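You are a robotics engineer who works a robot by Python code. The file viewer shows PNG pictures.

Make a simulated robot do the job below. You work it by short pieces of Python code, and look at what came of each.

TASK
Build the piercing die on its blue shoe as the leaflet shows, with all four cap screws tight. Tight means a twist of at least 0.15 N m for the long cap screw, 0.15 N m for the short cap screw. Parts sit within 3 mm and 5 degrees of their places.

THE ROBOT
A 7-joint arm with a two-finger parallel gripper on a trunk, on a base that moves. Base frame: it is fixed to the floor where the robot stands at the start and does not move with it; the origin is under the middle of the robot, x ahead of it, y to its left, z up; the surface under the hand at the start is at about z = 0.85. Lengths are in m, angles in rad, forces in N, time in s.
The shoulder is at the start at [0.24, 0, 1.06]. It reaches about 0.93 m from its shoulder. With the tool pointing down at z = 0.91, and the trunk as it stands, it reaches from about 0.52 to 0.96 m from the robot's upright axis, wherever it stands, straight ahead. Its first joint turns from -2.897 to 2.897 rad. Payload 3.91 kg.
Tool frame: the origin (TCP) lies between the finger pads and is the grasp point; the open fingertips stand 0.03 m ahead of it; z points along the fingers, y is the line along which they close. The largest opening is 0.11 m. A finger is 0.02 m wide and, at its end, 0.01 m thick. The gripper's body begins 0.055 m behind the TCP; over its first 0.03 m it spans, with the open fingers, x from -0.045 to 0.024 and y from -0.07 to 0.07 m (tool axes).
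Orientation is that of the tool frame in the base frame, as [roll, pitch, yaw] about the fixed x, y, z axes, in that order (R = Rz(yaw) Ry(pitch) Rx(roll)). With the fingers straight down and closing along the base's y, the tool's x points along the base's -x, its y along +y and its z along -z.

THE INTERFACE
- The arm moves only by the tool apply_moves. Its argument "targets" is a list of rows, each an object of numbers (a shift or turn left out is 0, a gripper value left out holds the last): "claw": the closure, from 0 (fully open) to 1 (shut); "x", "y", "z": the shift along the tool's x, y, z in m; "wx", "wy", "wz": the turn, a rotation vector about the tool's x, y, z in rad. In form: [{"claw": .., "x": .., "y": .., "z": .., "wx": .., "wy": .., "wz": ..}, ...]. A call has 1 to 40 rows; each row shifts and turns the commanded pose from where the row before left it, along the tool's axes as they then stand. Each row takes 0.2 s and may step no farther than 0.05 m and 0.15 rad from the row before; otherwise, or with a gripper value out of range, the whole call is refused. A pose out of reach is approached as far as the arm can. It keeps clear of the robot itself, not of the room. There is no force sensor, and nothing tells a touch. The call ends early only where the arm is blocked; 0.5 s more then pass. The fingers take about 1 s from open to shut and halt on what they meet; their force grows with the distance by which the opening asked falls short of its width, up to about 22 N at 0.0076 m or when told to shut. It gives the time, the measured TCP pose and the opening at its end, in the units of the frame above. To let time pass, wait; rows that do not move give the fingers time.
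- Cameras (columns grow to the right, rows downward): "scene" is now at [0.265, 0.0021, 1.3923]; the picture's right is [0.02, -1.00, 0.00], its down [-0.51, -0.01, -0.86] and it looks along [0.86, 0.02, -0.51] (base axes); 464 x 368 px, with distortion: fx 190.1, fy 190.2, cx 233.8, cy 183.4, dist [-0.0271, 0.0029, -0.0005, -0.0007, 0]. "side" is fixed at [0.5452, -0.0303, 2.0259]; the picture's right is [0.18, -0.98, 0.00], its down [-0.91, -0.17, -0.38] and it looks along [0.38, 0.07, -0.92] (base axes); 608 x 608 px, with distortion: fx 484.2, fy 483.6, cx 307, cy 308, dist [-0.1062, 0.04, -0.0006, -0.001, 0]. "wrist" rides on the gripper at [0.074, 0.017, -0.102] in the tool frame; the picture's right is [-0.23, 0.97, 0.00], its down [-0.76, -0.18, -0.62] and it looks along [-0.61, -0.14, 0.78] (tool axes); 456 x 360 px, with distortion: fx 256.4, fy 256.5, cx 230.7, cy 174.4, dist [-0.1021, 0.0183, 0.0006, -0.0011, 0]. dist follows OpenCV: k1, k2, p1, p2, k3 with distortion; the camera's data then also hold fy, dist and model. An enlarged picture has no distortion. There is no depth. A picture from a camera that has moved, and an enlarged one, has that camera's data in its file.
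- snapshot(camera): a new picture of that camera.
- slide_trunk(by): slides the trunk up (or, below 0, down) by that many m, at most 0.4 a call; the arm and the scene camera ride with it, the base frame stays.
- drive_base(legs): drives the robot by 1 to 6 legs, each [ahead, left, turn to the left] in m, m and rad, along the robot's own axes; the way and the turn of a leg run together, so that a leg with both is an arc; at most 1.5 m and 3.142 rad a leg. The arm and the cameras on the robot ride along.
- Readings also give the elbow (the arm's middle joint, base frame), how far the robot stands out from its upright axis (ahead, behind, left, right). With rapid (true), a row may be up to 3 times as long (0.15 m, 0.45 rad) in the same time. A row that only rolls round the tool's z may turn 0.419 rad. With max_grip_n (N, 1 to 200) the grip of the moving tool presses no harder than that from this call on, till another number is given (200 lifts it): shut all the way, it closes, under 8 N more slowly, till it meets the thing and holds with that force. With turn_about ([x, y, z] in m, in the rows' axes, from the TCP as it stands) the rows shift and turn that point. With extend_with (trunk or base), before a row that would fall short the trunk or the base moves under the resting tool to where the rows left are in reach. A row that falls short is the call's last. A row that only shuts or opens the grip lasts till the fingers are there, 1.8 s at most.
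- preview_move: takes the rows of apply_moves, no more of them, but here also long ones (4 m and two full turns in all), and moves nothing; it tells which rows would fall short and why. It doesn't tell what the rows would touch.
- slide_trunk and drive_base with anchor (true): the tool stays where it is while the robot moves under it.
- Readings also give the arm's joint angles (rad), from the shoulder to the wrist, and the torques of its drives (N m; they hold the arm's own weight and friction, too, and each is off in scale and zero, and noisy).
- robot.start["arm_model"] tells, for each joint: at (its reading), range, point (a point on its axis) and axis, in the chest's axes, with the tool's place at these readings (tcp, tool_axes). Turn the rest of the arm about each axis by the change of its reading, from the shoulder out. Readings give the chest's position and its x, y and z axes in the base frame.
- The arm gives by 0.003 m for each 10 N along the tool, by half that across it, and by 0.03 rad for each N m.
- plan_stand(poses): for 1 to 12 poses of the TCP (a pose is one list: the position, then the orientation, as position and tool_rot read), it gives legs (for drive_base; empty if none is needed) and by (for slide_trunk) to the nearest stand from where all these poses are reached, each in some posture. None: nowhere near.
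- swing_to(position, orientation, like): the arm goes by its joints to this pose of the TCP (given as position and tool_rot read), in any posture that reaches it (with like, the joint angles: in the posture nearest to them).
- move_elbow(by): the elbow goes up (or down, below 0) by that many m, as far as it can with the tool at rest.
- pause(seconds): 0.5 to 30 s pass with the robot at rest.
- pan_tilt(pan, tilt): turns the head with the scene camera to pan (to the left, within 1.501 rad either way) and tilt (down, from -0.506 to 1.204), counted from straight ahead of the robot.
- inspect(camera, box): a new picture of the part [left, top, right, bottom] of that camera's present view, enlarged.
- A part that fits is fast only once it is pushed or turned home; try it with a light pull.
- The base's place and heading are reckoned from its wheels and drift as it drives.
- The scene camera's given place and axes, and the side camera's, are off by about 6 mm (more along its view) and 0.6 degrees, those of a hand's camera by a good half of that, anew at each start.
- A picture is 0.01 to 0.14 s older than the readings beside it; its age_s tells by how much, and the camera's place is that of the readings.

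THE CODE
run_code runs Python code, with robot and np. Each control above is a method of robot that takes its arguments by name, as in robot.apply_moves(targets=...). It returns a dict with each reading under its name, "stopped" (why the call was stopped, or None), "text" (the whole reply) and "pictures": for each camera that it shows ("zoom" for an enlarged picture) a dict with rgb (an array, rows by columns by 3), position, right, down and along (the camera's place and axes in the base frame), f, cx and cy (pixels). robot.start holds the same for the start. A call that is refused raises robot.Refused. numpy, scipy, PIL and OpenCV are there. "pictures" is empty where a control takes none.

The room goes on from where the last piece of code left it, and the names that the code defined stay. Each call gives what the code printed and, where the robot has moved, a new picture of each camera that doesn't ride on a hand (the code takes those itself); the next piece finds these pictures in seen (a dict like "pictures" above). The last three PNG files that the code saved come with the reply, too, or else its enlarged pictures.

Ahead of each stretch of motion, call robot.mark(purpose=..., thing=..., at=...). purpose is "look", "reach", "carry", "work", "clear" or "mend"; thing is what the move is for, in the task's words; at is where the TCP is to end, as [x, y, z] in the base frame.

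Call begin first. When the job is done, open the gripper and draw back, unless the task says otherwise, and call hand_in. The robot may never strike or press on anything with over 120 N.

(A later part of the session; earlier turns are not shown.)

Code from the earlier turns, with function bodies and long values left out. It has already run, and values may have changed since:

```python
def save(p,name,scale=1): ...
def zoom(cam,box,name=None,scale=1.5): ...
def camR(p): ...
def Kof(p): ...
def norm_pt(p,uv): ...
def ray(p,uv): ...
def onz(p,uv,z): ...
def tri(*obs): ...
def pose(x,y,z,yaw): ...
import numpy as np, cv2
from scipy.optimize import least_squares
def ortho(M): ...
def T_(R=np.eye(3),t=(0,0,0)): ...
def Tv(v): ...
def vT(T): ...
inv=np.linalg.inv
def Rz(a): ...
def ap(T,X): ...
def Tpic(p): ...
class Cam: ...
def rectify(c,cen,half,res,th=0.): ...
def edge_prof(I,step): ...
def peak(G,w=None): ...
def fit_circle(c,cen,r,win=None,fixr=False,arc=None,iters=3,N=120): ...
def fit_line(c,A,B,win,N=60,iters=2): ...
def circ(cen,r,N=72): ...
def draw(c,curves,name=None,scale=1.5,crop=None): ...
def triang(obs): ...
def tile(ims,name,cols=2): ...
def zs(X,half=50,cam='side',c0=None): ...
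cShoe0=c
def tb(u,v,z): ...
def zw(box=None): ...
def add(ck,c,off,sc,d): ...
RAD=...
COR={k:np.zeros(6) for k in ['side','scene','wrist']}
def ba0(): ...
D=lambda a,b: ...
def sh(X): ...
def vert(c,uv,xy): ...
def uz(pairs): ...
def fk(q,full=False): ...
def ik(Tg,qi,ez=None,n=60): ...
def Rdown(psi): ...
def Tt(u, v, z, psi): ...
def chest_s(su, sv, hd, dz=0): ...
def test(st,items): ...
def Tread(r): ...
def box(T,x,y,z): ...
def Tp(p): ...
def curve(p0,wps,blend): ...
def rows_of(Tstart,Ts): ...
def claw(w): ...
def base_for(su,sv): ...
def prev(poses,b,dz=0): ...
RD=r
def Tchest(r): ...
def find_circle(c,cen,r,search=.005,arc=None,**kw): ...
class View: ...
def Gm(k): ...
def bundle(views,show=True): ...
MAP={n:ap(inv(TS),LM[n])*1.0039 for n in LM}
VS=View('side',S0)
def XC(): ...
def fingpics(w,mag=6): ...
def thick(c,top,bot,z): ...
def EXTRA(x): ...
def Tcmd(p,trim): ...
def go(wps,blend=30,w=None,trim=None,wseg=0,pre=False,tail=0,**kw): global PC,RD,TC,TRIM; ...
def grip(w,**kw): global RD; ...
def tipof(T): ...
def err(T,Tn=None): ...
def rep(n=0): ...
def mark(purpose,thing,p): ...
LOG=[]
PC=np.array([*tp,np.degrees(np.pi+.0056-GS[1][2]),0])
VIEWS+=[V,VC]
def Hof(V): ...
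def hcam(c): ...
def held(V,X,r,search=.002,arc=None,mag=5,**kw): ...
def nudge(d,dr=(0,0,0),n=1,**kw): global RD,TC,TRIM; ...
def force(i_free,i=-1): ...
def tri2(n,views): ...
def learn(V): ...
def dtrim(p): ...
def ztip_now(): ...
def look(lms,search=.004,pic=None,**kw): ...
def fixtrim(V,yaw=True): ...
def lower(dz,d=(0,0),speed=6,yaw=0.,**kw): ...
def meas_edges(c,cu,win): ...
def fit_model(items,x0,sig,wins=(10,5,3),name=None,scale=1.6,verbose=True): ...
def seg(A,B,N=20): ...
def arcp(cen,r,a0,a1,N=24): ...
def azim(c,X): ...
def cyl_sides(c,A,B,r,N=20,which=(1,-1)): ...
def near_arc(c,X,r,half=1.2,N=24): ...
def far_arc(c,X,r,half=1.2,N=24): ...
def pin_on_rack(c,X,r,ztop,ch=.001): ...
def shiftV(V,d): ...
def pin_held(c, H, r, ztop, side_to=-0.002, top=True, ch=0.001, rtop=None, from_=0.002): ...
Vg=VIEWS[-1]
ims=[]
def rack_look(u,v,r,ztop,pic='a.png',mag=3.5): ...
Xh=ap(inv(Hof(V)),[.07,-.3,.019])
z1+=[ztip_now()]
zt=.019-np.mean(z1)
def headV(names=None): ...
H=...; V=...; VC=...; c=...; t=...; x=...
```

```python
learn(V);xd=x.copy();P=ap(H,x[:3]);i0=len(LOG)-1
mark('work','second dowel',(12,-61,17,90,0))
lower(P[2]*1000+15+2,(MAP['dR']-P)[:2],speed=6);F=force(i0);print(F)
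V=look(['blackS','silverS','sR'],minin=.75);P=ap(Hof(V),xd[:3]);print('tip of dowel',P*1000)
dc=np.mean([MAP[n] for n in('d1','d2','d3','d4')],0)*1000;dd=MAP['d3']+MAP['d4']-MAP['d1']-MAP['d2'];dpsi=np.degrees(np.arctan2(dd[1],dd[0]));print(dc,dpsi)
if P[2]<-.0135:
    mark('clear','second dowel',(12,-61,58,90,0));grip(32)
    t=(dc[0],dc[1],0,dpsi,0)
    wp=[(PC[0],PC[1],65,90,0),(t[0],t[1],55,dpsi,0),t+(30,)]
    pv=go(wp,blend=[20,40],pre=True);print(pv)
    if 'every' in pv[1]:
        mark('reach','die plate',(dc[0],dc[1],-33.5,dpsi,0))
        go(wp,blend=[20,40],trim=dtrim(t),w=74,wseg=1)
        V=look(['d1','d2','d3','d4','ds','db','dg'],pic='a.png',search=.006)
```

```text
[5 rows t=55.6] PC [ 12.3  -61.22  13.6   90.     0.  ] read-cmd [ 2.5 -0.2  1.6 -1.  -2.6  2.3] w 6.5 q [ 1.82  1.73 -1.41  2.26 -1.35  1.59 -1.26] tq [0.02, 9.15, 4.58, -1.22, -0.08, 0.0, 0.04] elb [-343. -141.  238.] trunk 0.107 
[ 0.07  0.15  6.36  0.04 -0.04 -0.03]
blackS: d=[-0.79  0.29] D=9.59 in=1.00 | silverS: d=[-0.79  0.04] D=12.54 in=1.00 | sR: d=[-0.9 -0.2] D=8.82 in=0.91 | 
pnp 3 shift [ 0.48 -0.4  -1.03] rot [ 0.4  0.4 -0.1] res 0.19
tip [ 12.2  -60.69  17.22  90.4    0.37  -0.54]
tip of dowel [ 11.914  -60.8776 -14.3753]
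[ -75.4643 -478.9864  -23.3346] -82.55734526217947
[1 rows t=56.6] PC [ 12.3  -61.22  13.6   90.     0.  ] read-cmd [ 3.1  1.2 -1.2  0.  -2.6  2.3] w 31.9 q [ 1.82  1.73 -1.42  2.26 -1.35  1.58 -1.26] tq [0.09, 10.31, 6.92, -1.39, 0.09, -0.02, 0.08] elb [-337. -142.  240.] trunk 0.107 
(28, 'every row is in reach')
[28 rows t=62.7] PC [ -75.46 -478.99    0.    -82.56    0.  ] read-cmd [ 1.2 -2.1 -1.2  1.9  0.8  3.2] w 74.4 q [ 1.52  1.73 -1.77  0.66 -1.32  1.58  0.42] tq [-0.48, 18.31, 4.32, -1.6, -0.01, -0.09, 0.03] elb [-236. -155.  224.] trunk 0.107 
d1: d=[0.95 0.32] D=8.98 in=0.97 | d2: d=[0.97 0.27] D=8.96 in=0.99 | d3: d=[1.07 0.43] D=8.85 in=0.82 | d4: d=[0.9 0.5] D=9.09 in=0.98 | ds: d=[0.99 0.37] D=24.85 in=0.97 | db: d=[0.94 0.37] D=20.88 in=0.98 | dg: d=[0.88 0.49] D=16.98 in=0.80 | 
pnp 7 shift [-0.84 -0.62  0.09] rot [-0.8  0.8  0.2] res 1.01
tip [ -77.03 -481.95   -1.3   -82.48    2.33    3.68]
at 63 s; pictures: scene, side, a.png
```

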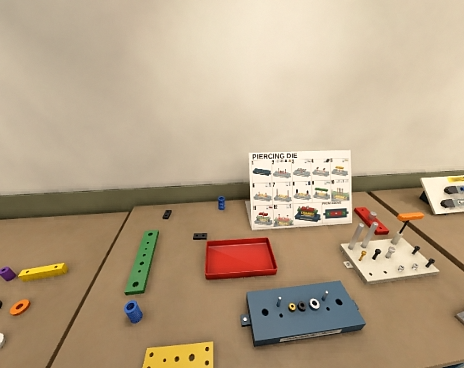

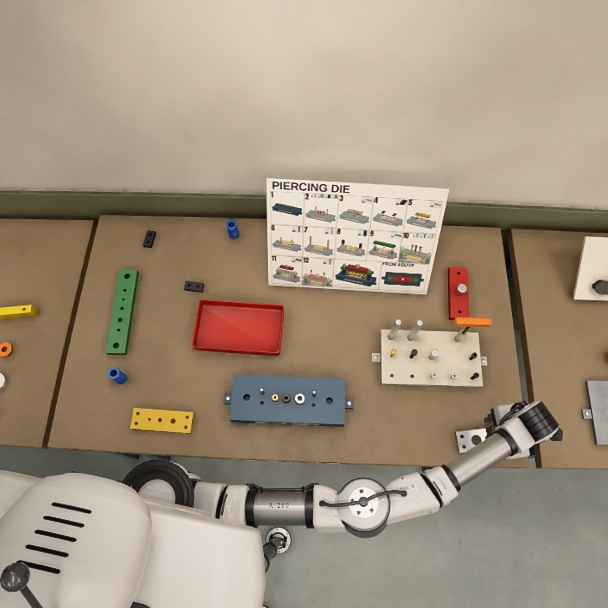

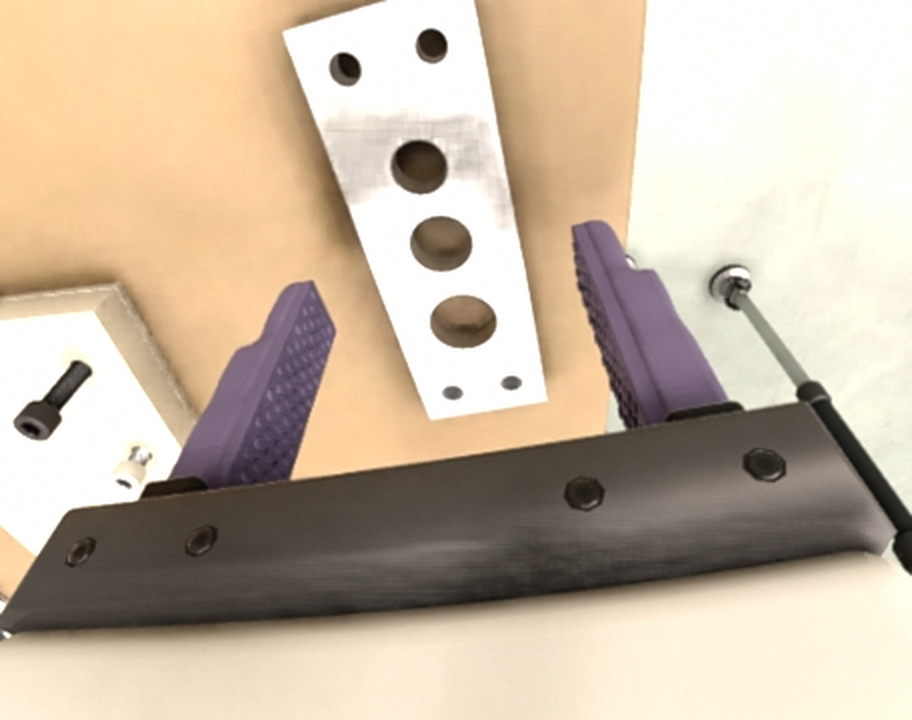

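```python
open('vis3.py','w').write('''
def part_pose(V,model,T0,frame='hand',search=.002,sig=(.002,.002,.0015,.006,.006,.02),minin=.7,quiet=False):
    """model: {name:(x,y,z,r)} in the part's frame; T0: part frame in the hand (or shoe) frame"""
    F=Hof(V) if frame=='hand' else np.eye(4);obs=[];Tc=inv(F)@V.T
    for n,(x,y,z,r) in model.items():
        X=ap(T0,[x,y,z]);c=V.best(ap(F,X),r+search)
        if c is None: continue
        c=Cam(c.p,Tc);f=find_circle(c,X,r,search)
        if f and f['inl']>=minin and abs(f['r']-r)<.0004: obs.append((np.array([x,y,z]),c.nrm(f['c']),max(.3/c.fx,.00004/np.linalg.norm(X-Tc[:3,3]))/f['inl']**2,n))
    def f(x):
        T=inv(Tc)@T0@Tv(x);r=[x/np.array(sig)]
        for X,n,s,_ in obs: Y=ap(T,X);r.append((Y[:2]/Y[2]-n)/s)
        return np.concatenate(r)
    o=least_squares(f,np.zeros(6),x_scale=.001,loss='soft_l1',f_scale=2);T=T0@Tv(o.x)
    if not quiet: print('part',[o_[3] for o_ in obs],'pose',np.round(vT(T)*1000,2),'res',round(float(np.sqrt(np.mean(o.fun[6:]**2))),2))
    return T
def mk(d): return {n:(x/1000,y/1000,0,D/2000) for n,(x,y,D) in d.items()}
CORN=dict(a=(61,12,8.8),b=(61,-12,8.8),c=(-61,12,8.8),d=(-61,-12,8.8))
DIE=mk(dict(CORN,g=(30,0,16.9),k=(4,0,20.9),s=(-28,0,24.9)))
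YEL=mk(dict(CORN,g=(30,0,6.7),k=(4,0,9.7),s=(-28,0,12.7)))
GRN=mk(dict(pl=(98,0,16.7),pr=(-98,0,16.7),sl=(56,0,8.3),sr=(-56,0,8.3),g=(30,0,6.7),k=(4,0,9.7),s=(-28,0,12.7)))
RED=mk(dict(sl=(56,0,8.8),sr=(-56,0,8.8)))
SPC=mk(dict(a=(0,12,8.8),b=(0,-12,8.8)))
''')
exec(open('vis3.py').read())
VIEWS.append(V);learn(V)
go([(dc[0]-.3,dc[1],-33,dpsi,0,15)],trim=fixtrim(V),early=True)
V=look(['d1','d2','d3','d4','ds','db','dg'],search=.003,quiet=True);VIEWS.append(V)
grip(0);i0=len(LOG)-1
V=look([]);TP=part_pose(V,DIE,T_(np.eye(3),[0,0,.01]),search=.003)
if abs(RD['gripper_width']-.049)<.004:
    mark('carry','die plate',(0,0,2,90,0))
    g=PC.copy();t=(TP[1,3]*1000,-TP[0,3]*1000,43,90,0)
    wp=[(g[0],g[1],50,g[3],0),(-30,-190,68,15,0),(t[0],t[1],68,90,0),t+(20,)]
    go(wp,blend=[40,60,18],trim=dtrim(t))
    V=look(['pL','sL','sR','pR'],pic='a.png',minin=.75);TP=part_pose(V,DIE,TP);print(np.round(vT(Hof(V)@TP)*1000,2))
```

```text
[3 rows t=63.6] PC [ -75.76 -478.99  -33.    -82.56    0.  ] read-cmd [ 2.1 -1.8 -2.1  2.1 -0.3 -4.4] w 74.4 q [ 1.54  1.69 -1.78  0.72 -1.33  1.52  0.46] tq [-0.29, 18.16, 4.8, -1.71, 0.0, -0.07, 0.01] elb [-246. -158.  214.] trunk 0.107 
pnp 7 shift [-1.6  -0.6  -1.36] rot [-0.9 -0.3  0.7] res 1.09
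tip [ -74.95 -477.73  -33.1   -82.92    0.92    4.34]
[1 rows t=64.8] PC [ -75.76 -478.99  -33.    -82.56    0.  ] read-cmd [ 1.8 -1.9 -2.1  1.1 -0.5 -4.4] w 50.1 q [ 1.54  1.69 -1.78  0.72 -1.33  1.52  0.46] tq [-0.22, 18.54, 4.48, -1.49, -0.1, 0.06, 0.18] elb [-246. -158.  214.] trunk 0.107 

tip [ -73.71 -477.34  -31.84  -82.89    0.13    3.13]
part ['a', 'b', 'c', 'd', 'g', 'k', 's'] pose [ 1.06  0.27  9.78 -1.37 -4.07  3.87] res 0.9
[27 rows t=70.7] PC [ 0.27 -1.06 43.   90.    0.  ] read-cmd [ 4.1 -0.9 -1.   3.  -1.6 -5. ] w 50.1 q [ 1.79  1.76 -1.31  2.39 -1.25  1.61 -1.08] tq [0.41, 9.91, 8.02, -2.43, 0.18, 0.01, 0.11] elb [-332. -141.  253.] trunk 0.107 
sL FAIL (np.float64(0.44), np.float64(8.7)) | sR: d=[ 0.21 -0.91] D=8.70 in=1.00 | pR FAIL (np.float64(0.28), np.float64(17.0)) | 
pnp 1 shift [-0.28  0.56 -0.38] rot [ 0.1 -0.1  0. ] res 0.01
tip [ 2.29 -2.06 41.38 89.8  -0.25 -0.53]
part ['a', 'b', 'c', 'd', 'g', 'k', 's'] pose [ 0.94  0.41  9.59  0.47 -2.1   3.37] res 0.58
[   1.89   -1.11   50.97    1.8    -0.67 1570.74]
at 71 s; pictures: scene, side, a.png
```

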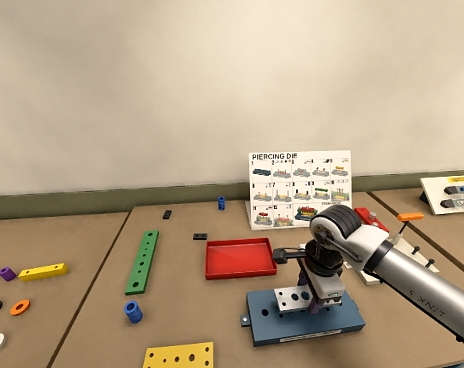

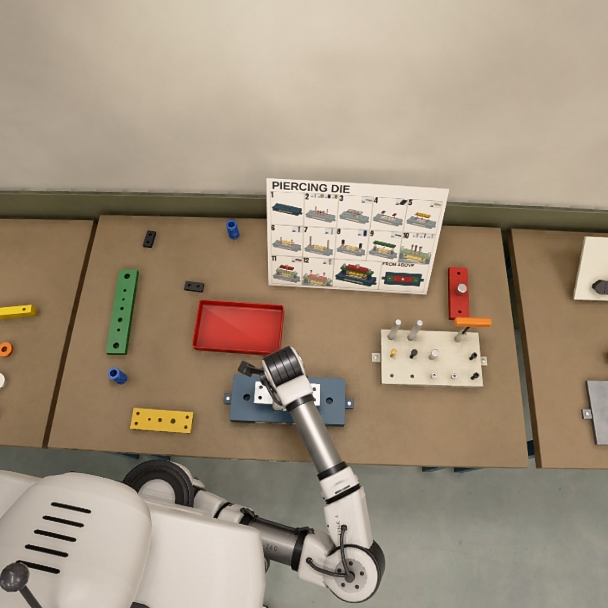

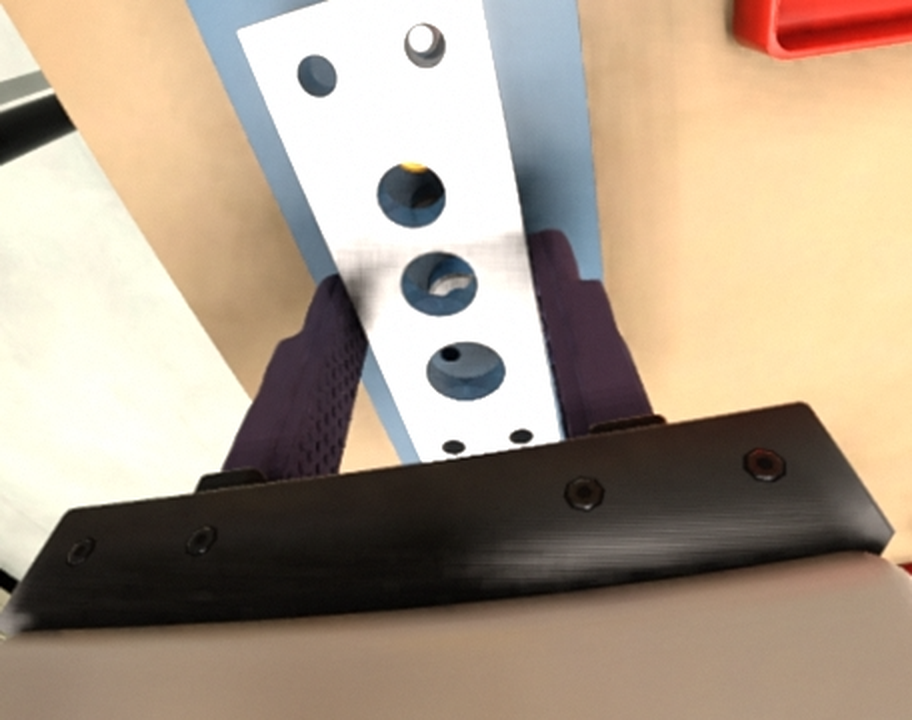

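```python
cS=Cam(cShoe0.p,VS.T)
for nm,A,B in(('back',(.055,-.12,0),(.055,.12,0)),('front',(-.055,-.12,0),(-.055,.12,0)),('left',(-.045,.135,0),(.045,.135,0)),('right',(-.045,-.135,0),(.045,-.135,0))):
    l=fit_line(cS,A,B,.0012);print(nm,np.round(l['A']*1000,2),np.round(l['B']*1000,2),l['inl'])
open('vis4.py','w').write('''
def see_line(V,name,A,B,win=.003,mag=2.5,minin=.6):
    A=np.array(A,float);B=np.array(B,float);c=V.zoom((A+B)/2,mag);l=fit_line(c,A,B,win,iters=3)
    if not hasattr(V,'lines'): V.lines={}
    if l and l['inl']>=minin:
        V.lines[name]=(A,B,c.nrm(l['A']),c.nrm(l['B']),max(.4/c.fx,.0001/np.linalg.norm(A-V.T[:3,3])))
        print(name,np.round((l['A']-A)[:2]*1000,2),np.round((l['B']-B)[:2]*1000,2),round(l['inl'],2),end=' | ')
    else: print(name,'FAIL',l and round(l['inl'],2),end=' | ')
def pnp2(s,names=None,sp=.0015,sr=.0015,show=True):
    names=[n for n in (names or s.obs) if n in s.obs];T0=inv(Gm(s.stand))@s.Trep@Tv(COR[s.kind]);LN=getattr(s,'lines',{})
    def f(x):
        T=T0@Tv(x);r=[x[:3]/sp,x[3:]/sr]
        for n in names:
            Y=(MAP[n]-T[:3,3])@T[:3,:3];r.append((Y[:2]/Y[2]-s.obs[n][0])/s.obs[n][1])
        for A,B,na,nb,sg in LN.values():
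            l=np.cross((A-T[:3,3])@T[:3,:3],(B-T[:3,3])@T[:3,:3]);l/=np.linalg.norm(l[:2]);r.append([l@[*na,1]/sg,l@[*nb,1]/sg])
        return np.concatenate(r)
    o=least_squares(f,np.zeros(6),x_scale=.001,loss='soft_l1',f_scale=2);s.update(T0@Tv(o.x))
    if show: print('pnp',len(names),len(LN),'shift',np.round((s.T[:3,3]-T0[:3,3])*1000,2),'rot',np.round(o.x[3:]*1000,1),'res',np.round(np.sqrt(np.mean(o.fun[6:]**2)),2) if len(o.fun)>6 else None)
    return s.T
View.pnp=pnp2
''')
exec(open('vis4.py').read())
SW=.0549
see_line(V,'back',(SW,.0,0),(SW,.06,0));see_line(V,'front',(-SW,.025,0),(-SW,.085,0));V.pnp()
MAP['dwL']=np.array([.012,.061,.035]);RAD['dwL']=.003;MAP['dwR']=np.array([.012,-.061,.035]);RAD['dwR']=.003
c=V.zoom(MAP['dwL'],6);f=find_circle(c,MAP['dwL'],.003,.001);print('dowel',f['c']*1000,f['r']*2000,f['inl'])
Pw=Hof(V)@TP;print('plate',np.round(vT(Pw)*1000,2))
draw(c,[circ(f['c'],f['r']),(circ(ap(Pw,[.061,-.012,0]),.0044),(255,0,0))],'a.png',1.5)
VC=headV(['pL','sL','sR','pR']);Pc=part_pose(VC,DIE,Pw,frame='shoe',sig=(.002,.002,.0002,.002,.002,.02))
save(VC.zoom([0,0,.03],4).rgb,'b.png',2)
```

```text
back [  54.87 -120.      0.  ] [ 54.8 120.    0. ] 1.0
front [ -54.63 -120.      0.  ] [-54.65 120.     0.  ] 1.0
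left [-45.   134.63   0.  ] [ 45.   134.55   0.  ] 0.9833333333333333
right [ -45.  -134.5    0. ] [  45.   -134.58    0.  ] 1.0
back [-0.38  0.  ] [-0.89 -0.  ] 0.98 | front [ 0.22 -0.  ] [ 0.27 -0.  ] 1.0 | pnp 1 2 shift [0.21 1.5  1.14] rot [ 0.9 -1.   0.9] res 1.2
dowel [12.0629 61.545  35.    ] 5.693871396137229 0.5083333333333333
plate [   2.28   -0.06   52.44    2.41   -1.26 1569.43]
pnp 3 0 shift [-0.05  0.06  0.  ] rot [-0.   0.1  0.1] res 0.12
part ['a', 'b', 'g', 'k'] pose [   2.14   -0.11   52.43    2.51   -1.35 1570.66] res 0.11
at 71 s; pictures: a.png, b.png
```

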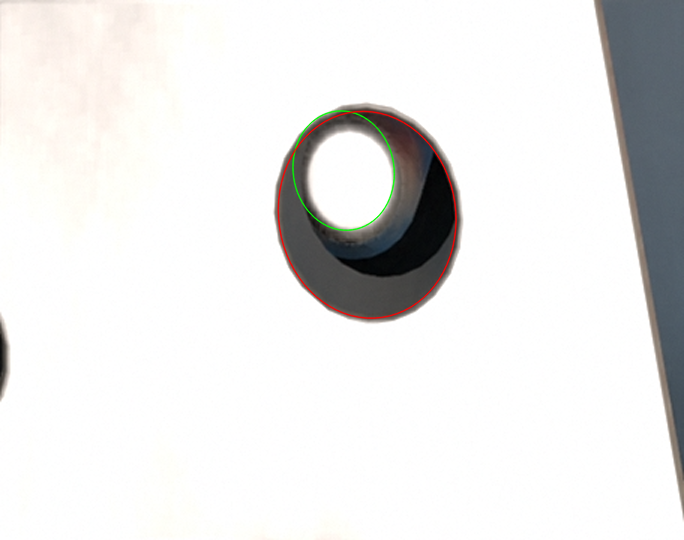

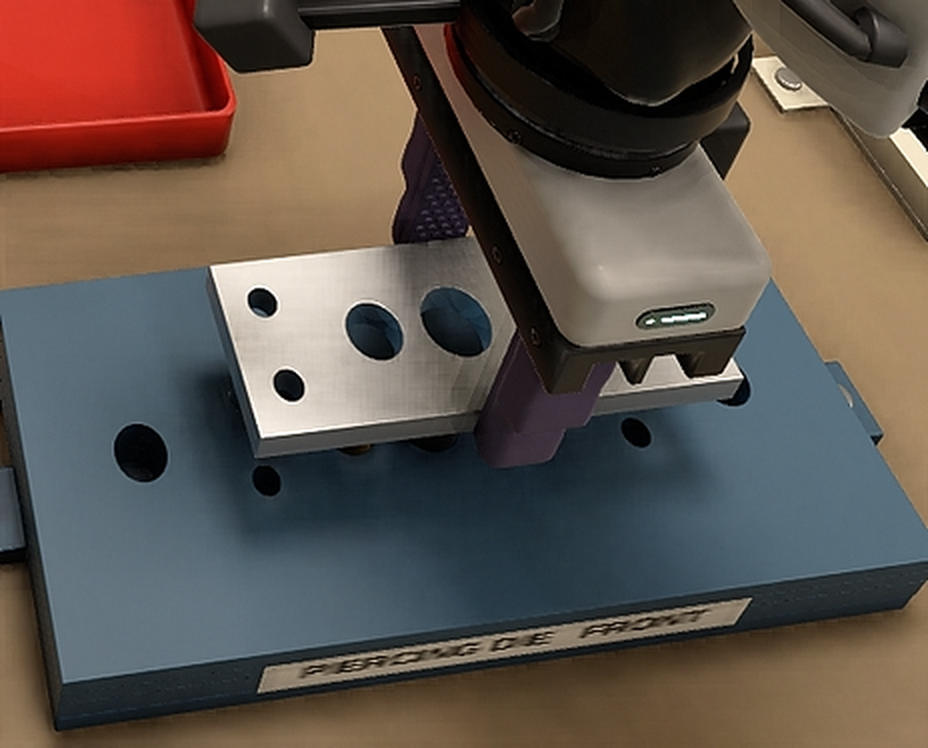

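```python
SW=.0548;learn(V);i0=len(LOG)-1
mark('work','die plate',(0,0,2,90,0))
lower(11,(-.0021,.0001),speed=4);F=force(i0);print(F)
VC=headV(['pL','sL','sR','pR']);Pc=part_pose(VC,DIE,T_(Rz(np.pi/2),[0,0,.0414]),frame='shoe',sig=(.002,.002,.0005,.002,.002,.02))
if F[2]<4:
    lower(29.4+2,speed=8);F=force(i0);print(F)
    VC=headV(['pL','pR']);Pc=part_pose(VC,DIE,T_(Rz(np.pi/2),[0,0,.012]),frame='shoe',sig=(.0004,.0004,.003,.005,.005,.005),search=.003)
    V=look([],pic='a.png');save(VC.zoom([0,0,.02],4).rgb,'b.png',2)
```

```text
[3 rows t=71.6] PC [ 0.27 -1.06 32.   90.    0.  ] read-cmd [ 4.3 -0.2 -0.9  3.  -1.6 -5. ] w 50.1 q [ 1.8   1.75 -1.34  2.4  -1.28  1.6  -1.08] tq [-0.18, 9.8, 7.91, -2.11, 0.1, -0.02, 0.09] elb [-334. -141.  245.] trunk 0.107 
[-0.36 -0.51  0.98  0.13 -0.01 -0.03]
pnp 1 0 shift [-0.05  0.05 -0.03] rot [-0. -0.  0.] res 0.0
part ['a', 'b', 'g', 'k'] pose [  -0.5    -0.02   41.27    0.26   -0.06 1569.76] res 0.25
[5 rows t=72.9] PC [ 0.27 -1.06  0.6  90.    0.  ] read-cmd [ 3.5  0.   1.6  3.  -2.6 -5. ] w 50.1 q [ 1.79  1.72 -1.42  2.43 -1.36  1.56 -1.07] tq [1.0, 9.45, 6.1, -0.87, 0.16, 0.34, 0.1] elb [-336. -144.  236.] trunk 0.107 
[ 2.26 -0.8   6.67  0.26  0.18 -0.03]
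pnp 1 0 shift [-0.06  0.08 -0.04] rot [-0. -0.  0.] res 0.0
part ['a', 'b', 'g', 'k'] pose [  -0.18   -0.07   11.12   -0.22   -0.4  1569.11] res 0.25

tip [-1.14 -0.51  1.74 89.71 -1.21  1.3 ]
at 73 s; pictures: scene, side, a.png, b.png
```

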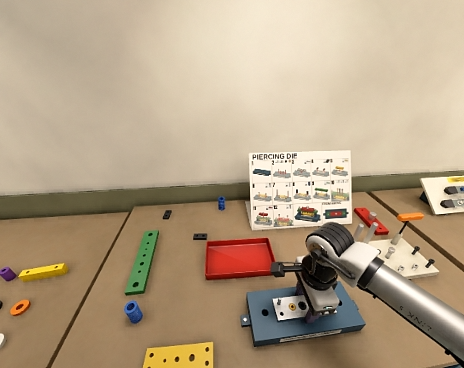

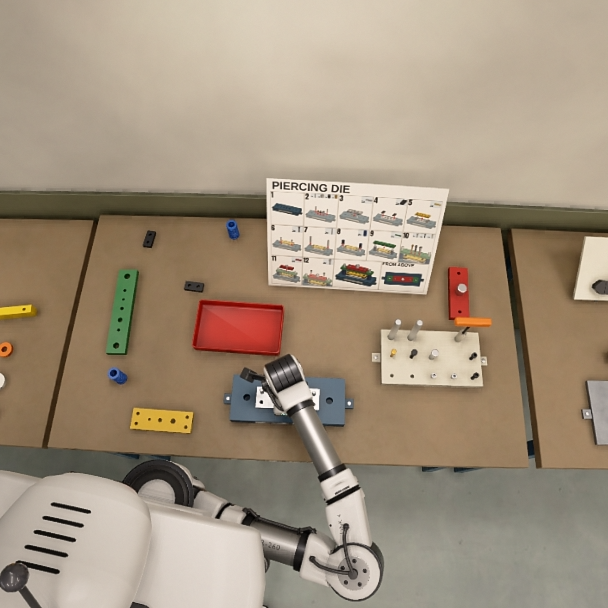

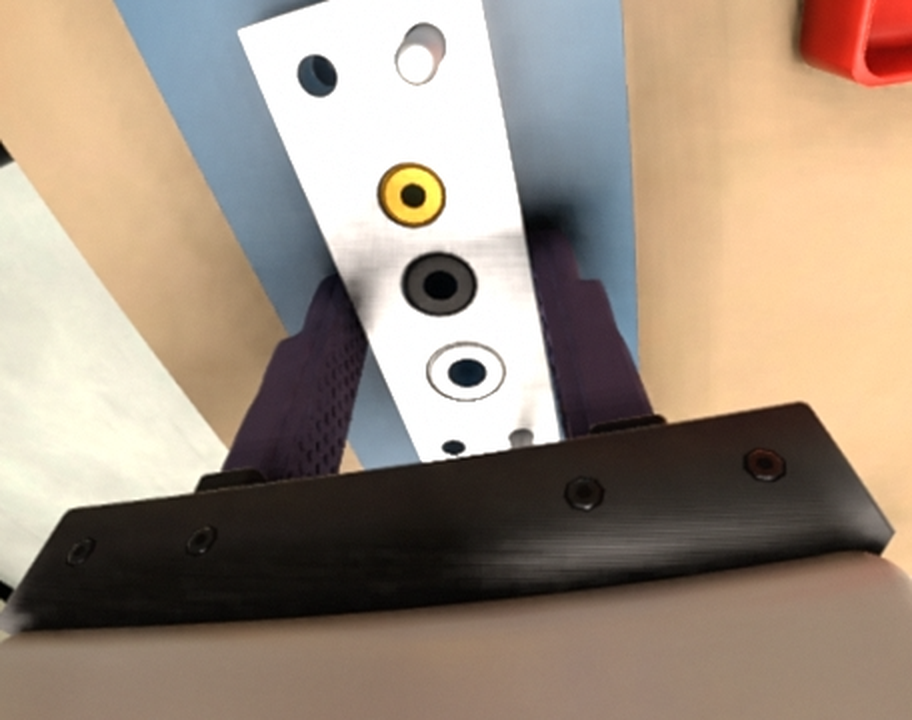

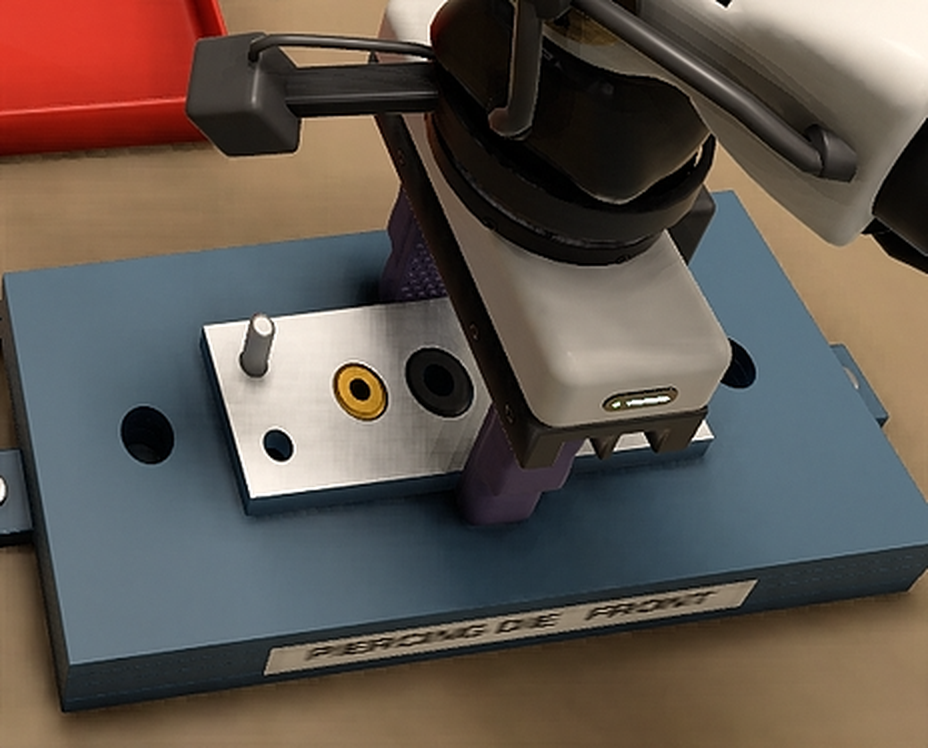

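```python
mark('clear','die plate',(0,0,55,90,0));grip(72)
def pair(a,b,off):
    c=(MAP[a]+MAP[b])/2*1000;d=MAP[a]-MAP[b];return c,np.degrees(np.arctan2(d[1],d[0]))+off
ac,apsi=pair('A1','A2',90);print(ac,apsi)
t=(ac[0],ac[1],-3,apsi,0)
wp=[(PC[0],PC[1],62,90,0),(t[0],t[1],50,apsi,0),t+(30,)]
pv=go(wp,blend=[22,35],pre=True);print(pv)
if 'every' in pv[1]:
    mark('reach','spacer',(ac[0],ac[1],-33,apsi,0))
    go(wp,blend=[22,35],trim=dtrim(t))
    V=look(['A1','A2'],pic='a.png',search=.006)
VC=headV(['pL','pR']);VS2=View('side')
for v in(VC,VS2): v.see(['goldS','blackS','silverS'],.002,quiet=True)
for n in['goldS','silverS','blackS']:
    if n in VC.obs and n in VS2.obs: tri2(n,[VC,VS2])
```

```text
[1 rows t=73.5] PC [ 0.27 -1.06  0.6  90.    0.  ] read-cmd [ 4.6  0.1 -0.7  1.  -2.6 -5. ] w 71.0 q [ 1.79  1.72 -1.42  2.42 -1.36  1.56 -1.07] tq [0.51, 9.6, 4.34, -0.79, 0.41, 0.75, 0.18] elb [-331. -143.  233.] trunk 0.107 
[438.2031 415.0363 -25.0259] 83.32893880567885
(19, 'every row is in reach')
[19 rows t=77.7] PC [438.2  415.04  -3.    83.33   0.  ] read-cmd [ 2.4 -2.3 -0.4 -3.2 -1.2  3.6] w 71.9 q [-0.17  1.69 -1.72  0.56 -1.39  1.6  -0.88] tq [-0.1, 18.55, 3.83, -1.31, 0.01, -0.12, 0.03] elb [117. 244. 219.] trunk 0.107 
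A1: d=[-0.98 -0.53] D=9.06 in=0.83 | A2: d=[-1.   -0.51] D=9.04 in=0.87 | 
pnp 2 0 shift [ 0.92  0.42 -0.18] rot [ 0.1  0.1 -0. ] res 0.05
tip [439.24 412.17  -3.12  83.25  -1.86  -4.13]
pnp 2 0 shift [-0.07  0.03  0.05] rot [-0.  0. -0.] res 0.01
goldS [-0.03 30.24 12.23] [0.05 0.05]
silverS [ -0.18 -27.97  12.21] [0.04 0.04]
blackS [-0.15  4.29 12.24] [0.05 0.05]
at 78 s; pictures: scene, side, a.png
```

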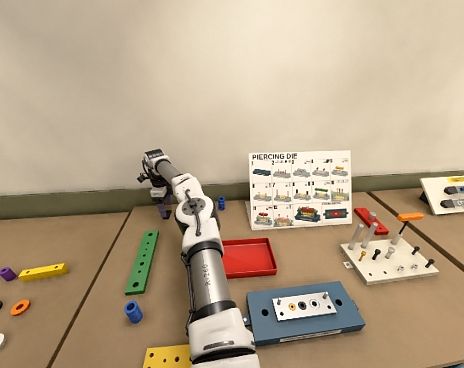

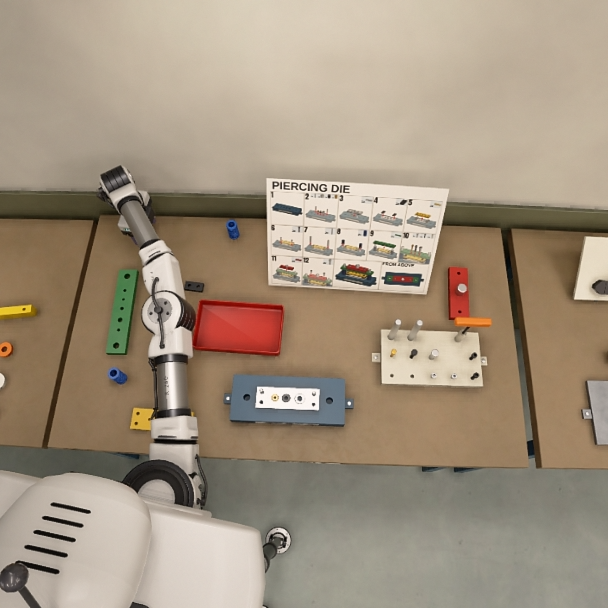

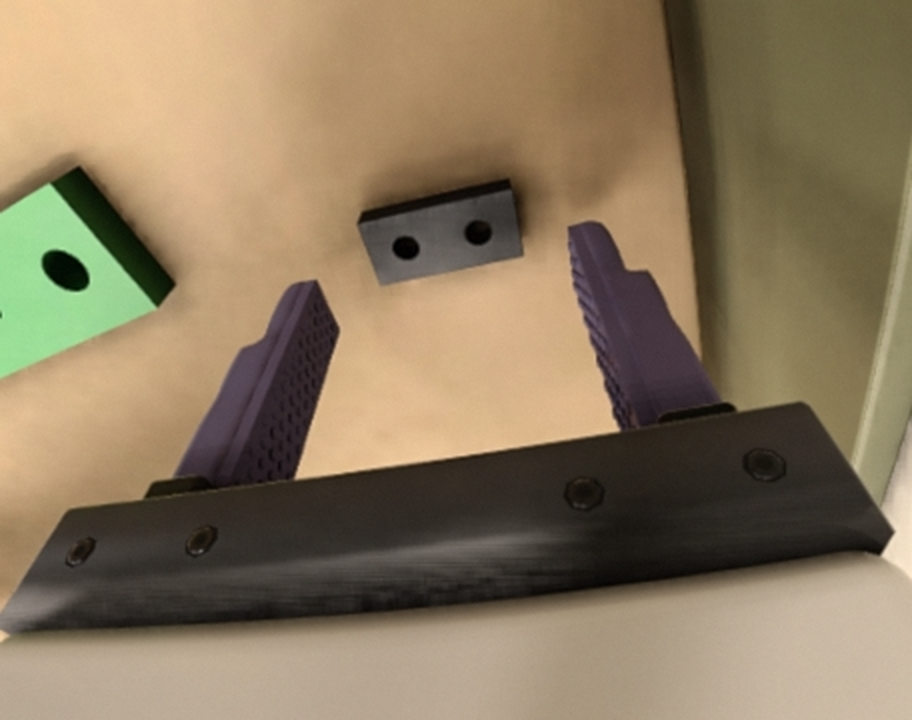

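```python
RAD['dwL']=RAD['dwR']=.0027
def dowel_tops():
    for n in('dwL','dwR'):
        its=[]
        for v in(VC,VS2):
            c=v.zoom(MAP[n],6)
            def fun(x,c=c): return [arcp(x[:3],x[3],0,6.1)]
            its.append((c,fun))
        x=fit_model(its,[*MAP[n],.0026],[.001,.001,.001,.0005],wins=(3,2.5),name='b.png' if n=='dwL' else None,scale=1.5);MAP[n]=x[:3]
dowel_tops()
learn(V)
go([(ac[0]+.4,ac[1],-33,apsi,0,15)],trim=fixtrim(V),early=True)
V=look(['A1','A2'],quiet=True);z1=[V.tool()[2,3]-.03,ztip_now()]
grip(0);z1+=[ztip_now()];print(np.array(z1)*1000)
V=look([]);TP=part_pose(V,SPC,T_(np.eye(3),[0,0,-.025-np.mean(z1)]),search=.003,sig=(.002,.002,.0004,.003,.003,.03))
if abs(RD['gripper_width']-.049)<.005:
    mark('carry','spacer',(0,61,14,90,0))
    g=PC.copy();t=(TP[1,3]*1000,61-TP[0,3]*1000,42,90,0)
    go([(g[0],g[1],45,g[3],0),(t[0],t[1],62,90,0),t+(20,)],blend=[40,16],trim=dtrim(t))
    V=look(['pL'],pic='a.png',minin=.75);see_line(V,'back',(SW,.09,0),(SW,.13,0));see_line(V,'front',(-SW,.09,0),(-SW,.13,0));V.pnp();TP=part_pose(V,SPC,TP,sig=(.002,.002,.0004,.003,.003,.03));Pw=Hof(V)@TP;print(np.round(vT(Pw)*1000,2))
    VC=headV(['pL','pR']);save(VC.zoom([0,0.05,.03],5).rgb,'c.png',2)
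```

```text
fit [11.21 61.36 34.52  2.68] inl 1.0
fit [ 11.08 -61.23  33.72   2.91] inl 0.92
[3 rows t=78.6] PC [438.6  415.04 -33.    83.33   0.  ] read-cmd [ 2.6 -0.1 -2.  -0.9  0.5  2.3] w 72.0 q [-0.17  1.65 -1.73  0.56 -1.4   1.56 -0.87] tq [1.03, 18.04, 3.58, -1.56, -0.17, 0.03, 0.02] elb [121. 246. 203.] trunk 0.107 
pnp 2 0 shift [1.56 0.72 0.68] rot [ 0.   0.2 -0.4] res 0.36
tip [439.29 416.26 -33.01  83.2   -0.62  -2.45]
[1 rows t=79.8] PC [438.6  415.04 -33.    83.33   0.  ] read-cmd [ 4.3 -1.3 -1.5 -0.7  2.7 -0.7] w 49.5 q [-0.17  1.65 -1.73  0.57 -1.4   1.56 -0.87] tq [-0.05, 17.46, 3.4, -1.19, 0.15, 0.2, 0.01] elb [119. 244. 202.] trunk 0.107 
[-33.0107 -33.7823 -33.2822]

tip [438.06 416.08 -34.14  83.16  -3.55  -0.65]
part ['a', 'b'] pose [-0.56  0.39  8.1  -0.33 -0.    2.64] res 0.38
[18 rows t=83.9] PC [ 0.39 61.56 42.   90.    0.  ] read-cmd [ 1.8  0.1 -0.7 -1.   3.6 -0. ] w 49.5 q [ 1.66  1.71 -1.25  2.5  -1.23  1.65 -0.84] tq [-0.34, 9.45, 5.62, -2.23, 0.08, -0.05, 0.14] elb [-290. -155.  243.] trunk 0.107 
pL: d=[-1.27 -1.13] D=16.82 in=0.93 | 
pnp 1 0 shift [ 1.17  1.   -0.42] rot [0.2 0.1 0.1] res 0.02
tip [ 0.8  60.85 41.01 89.7  -5.55 -4.2 ]
back [-0.36  0.  ] [-0.28 -0.  ] 0.78 | front [0. 0.] [ 0.15 -0.  ] 1.0 | pnp 1 2 shift [1.18 1.15 0.27] rot [0.4 0.7 0.5] res 0.7
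part ['a'] pose [-0.45  0.34  8.09 -0.33 -0.    2.35] res 0.0
[   0.61   60.58   49.78    0.25    6.81 1568.06]
pnp 2 0 shift [-0.16  0.12  0.09] rot [-0.1  0.1  0.1] res 0.03
at 84 s; pictures: scene, side, b.png, a.png, c.png
```

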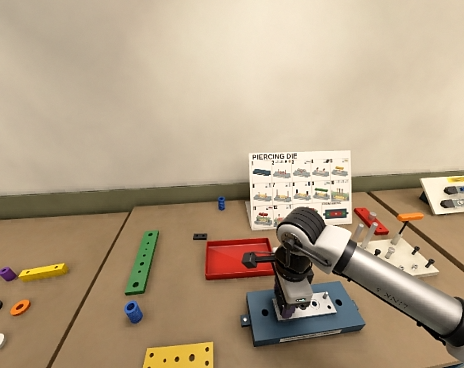

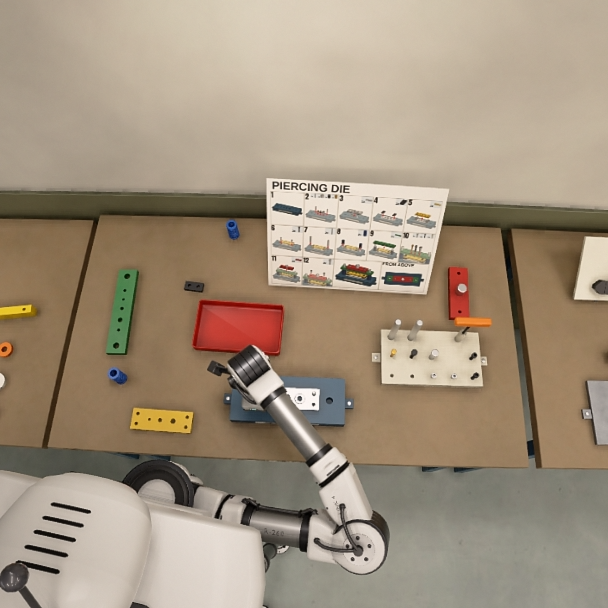

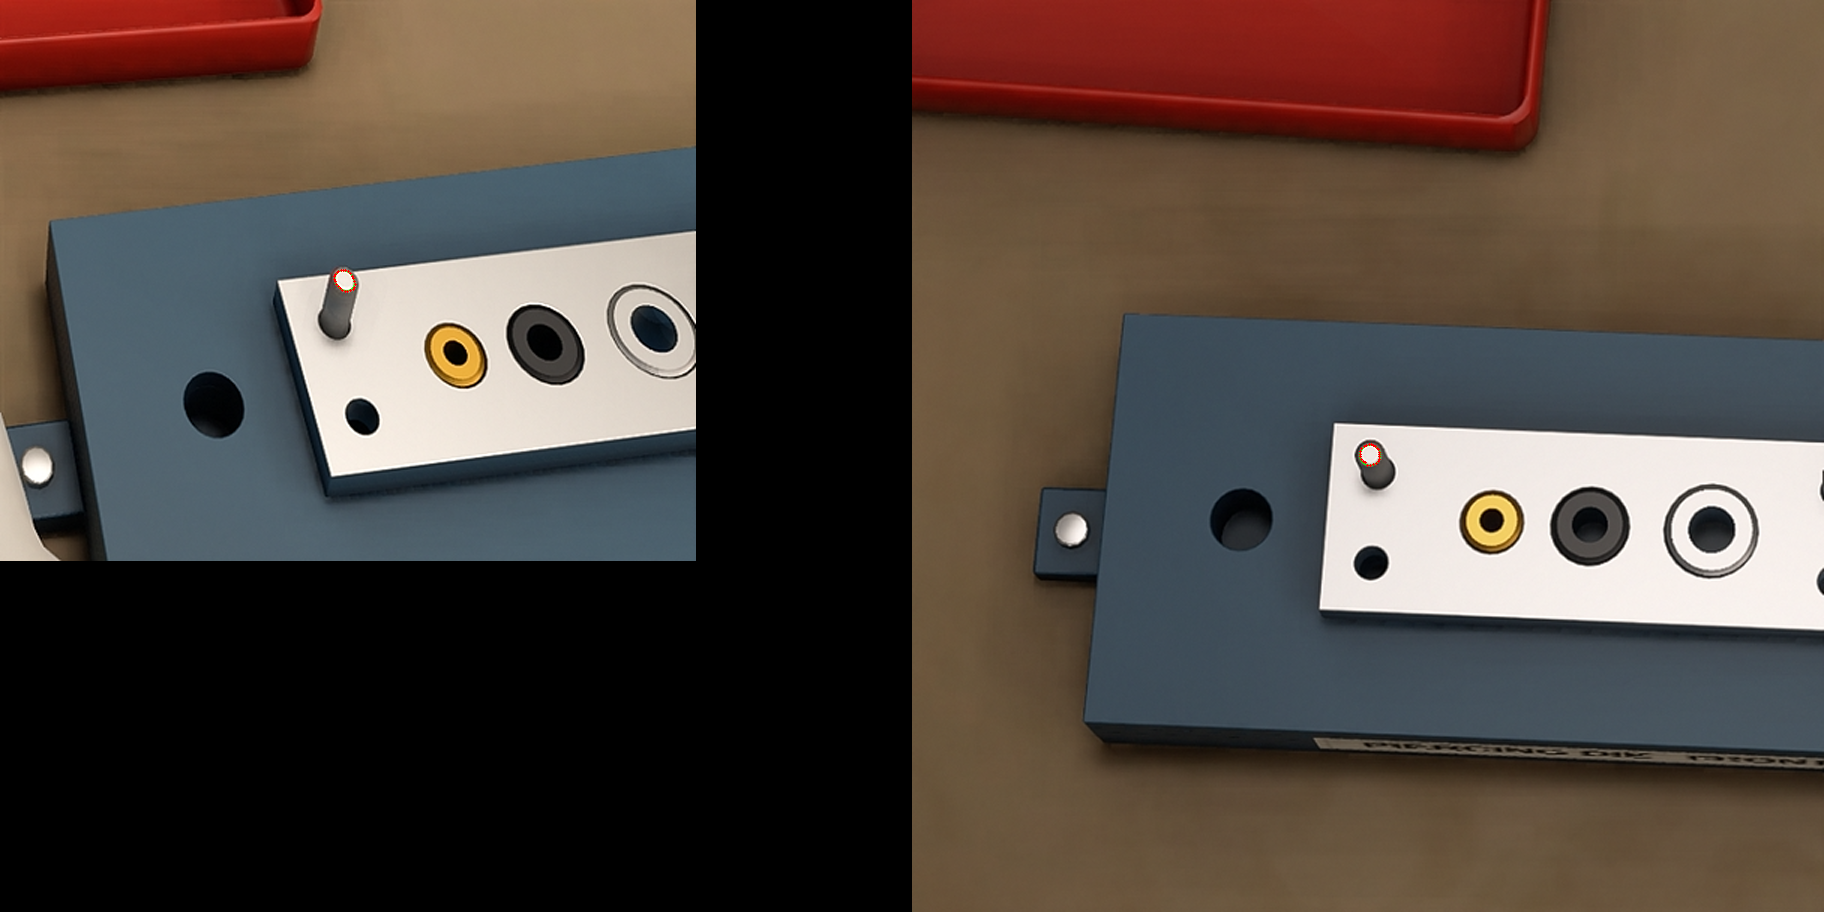

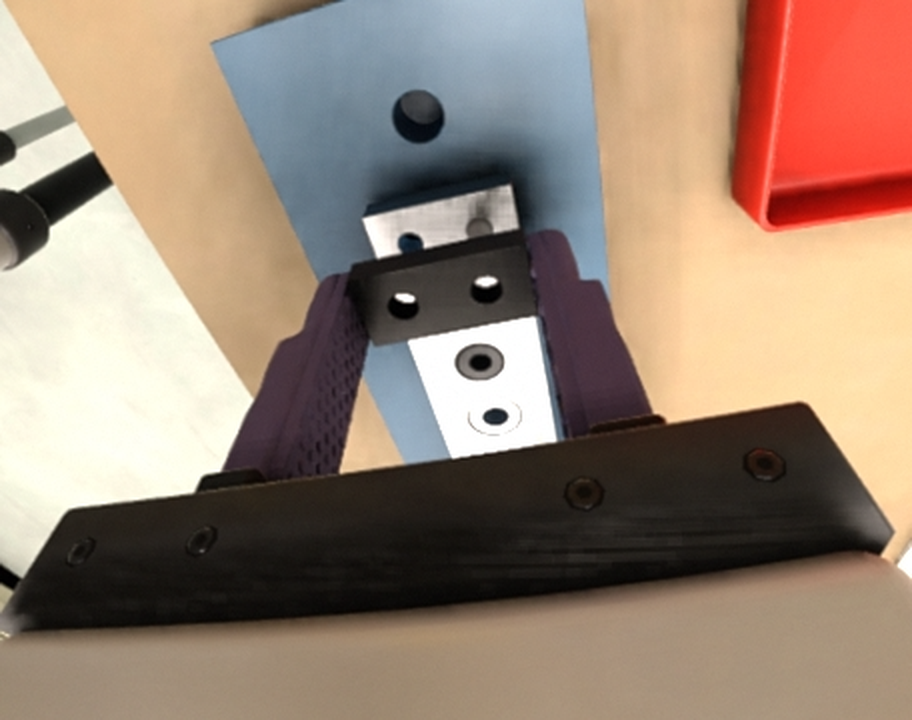

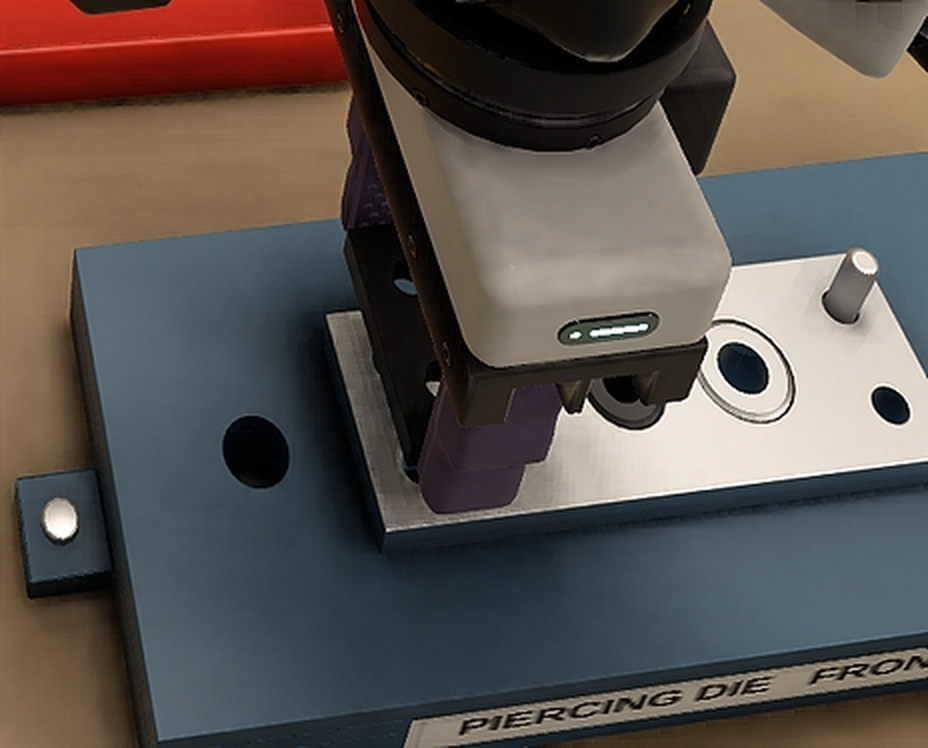

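```python
learn(V);i0=len(LOG)-1
mark('work','spacer',(0,61,14,90,0))
lower(Pw[2,3]*1000-22+1.2,(-.0008,.0005),speed=6,yaw=.002);F=force(i0);print(F)
V=look(['pL'],pic='a.png',minin=.75);see_line(V,'back',(SW,.09,0),(SW,.12,0));see_line(V,'front',(-SW,.09,0),(-SW,.12,0));V.see(['blackS','silverS'],.001);V.pnp();TP=part_pose(V,SPC,TP,sig=(.002,.002,.0004,.003,.003,.03),minin=.55);Pw=Hof(V)@TP;print(np.round(vT(Pw)*1000,2),ap(Pw,[[0,.012,0],[0,-.012,0]])*1000)
c=V.zoom([0,.061,.02],4);draw(c,[circ([-.012,.061,.022],.0044),circ([.012,.061,.022],.0044)],'b.png',2)
```

```text
[5 rows t=85.1] PC [ 0.39 61.56 13.02 90.    0.  ] read-cmd [ 3.  -0.7 -1.1 -1.   3.6 -2. ] w 49.5 q [ 1.66  1.69 -1.34  2.52 -1.32  1.61 -0.84] tq [0.21, 8.58, 4.88, -1.72, -0.62, -0.39, 0.06] elb [-287. -154.  225.] trunk 0.107 
[-1.56  0.44  6.3   0.14  0.26 -0.09]
pL: d=[0.66 1.  ] D=16.79 in=0.96 | 
pnp 1 0 shift [-0.58 -0.89  0.35] rot [-0.1 -0.  -0. ] res 0.01
tip [ 0.97 61.25 13.94 89.82 -6.59 -2.03]
back [ 0.22 -0.  ] [-0.15 -0.  ] 0.93 | front [-0.13 -0.  ] [-0.12  0.  ] 1.0 | blackS: d=[0.01 0.17] D=9.45 in=1.00 | silverS FAIL (np.float64(0.57), np.float64(12.7)) | 
pnp 2 2 shift [-0.63 -0.71  0.35] rot [-1.3  0.6  0.6] res 1.25
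part ['a'] pose [-0.48  0.39  8.09 -0.33 -0.    2.44] res 0.0
[   0.65   60.81   22.12    1.82    7.04 1569.89] [[-11.3541  60.8195  22.1854]
 [ 12.6455  60.7976  22.05  ]]
at 85 s; pictures: scene, side, a.png, b.png
```

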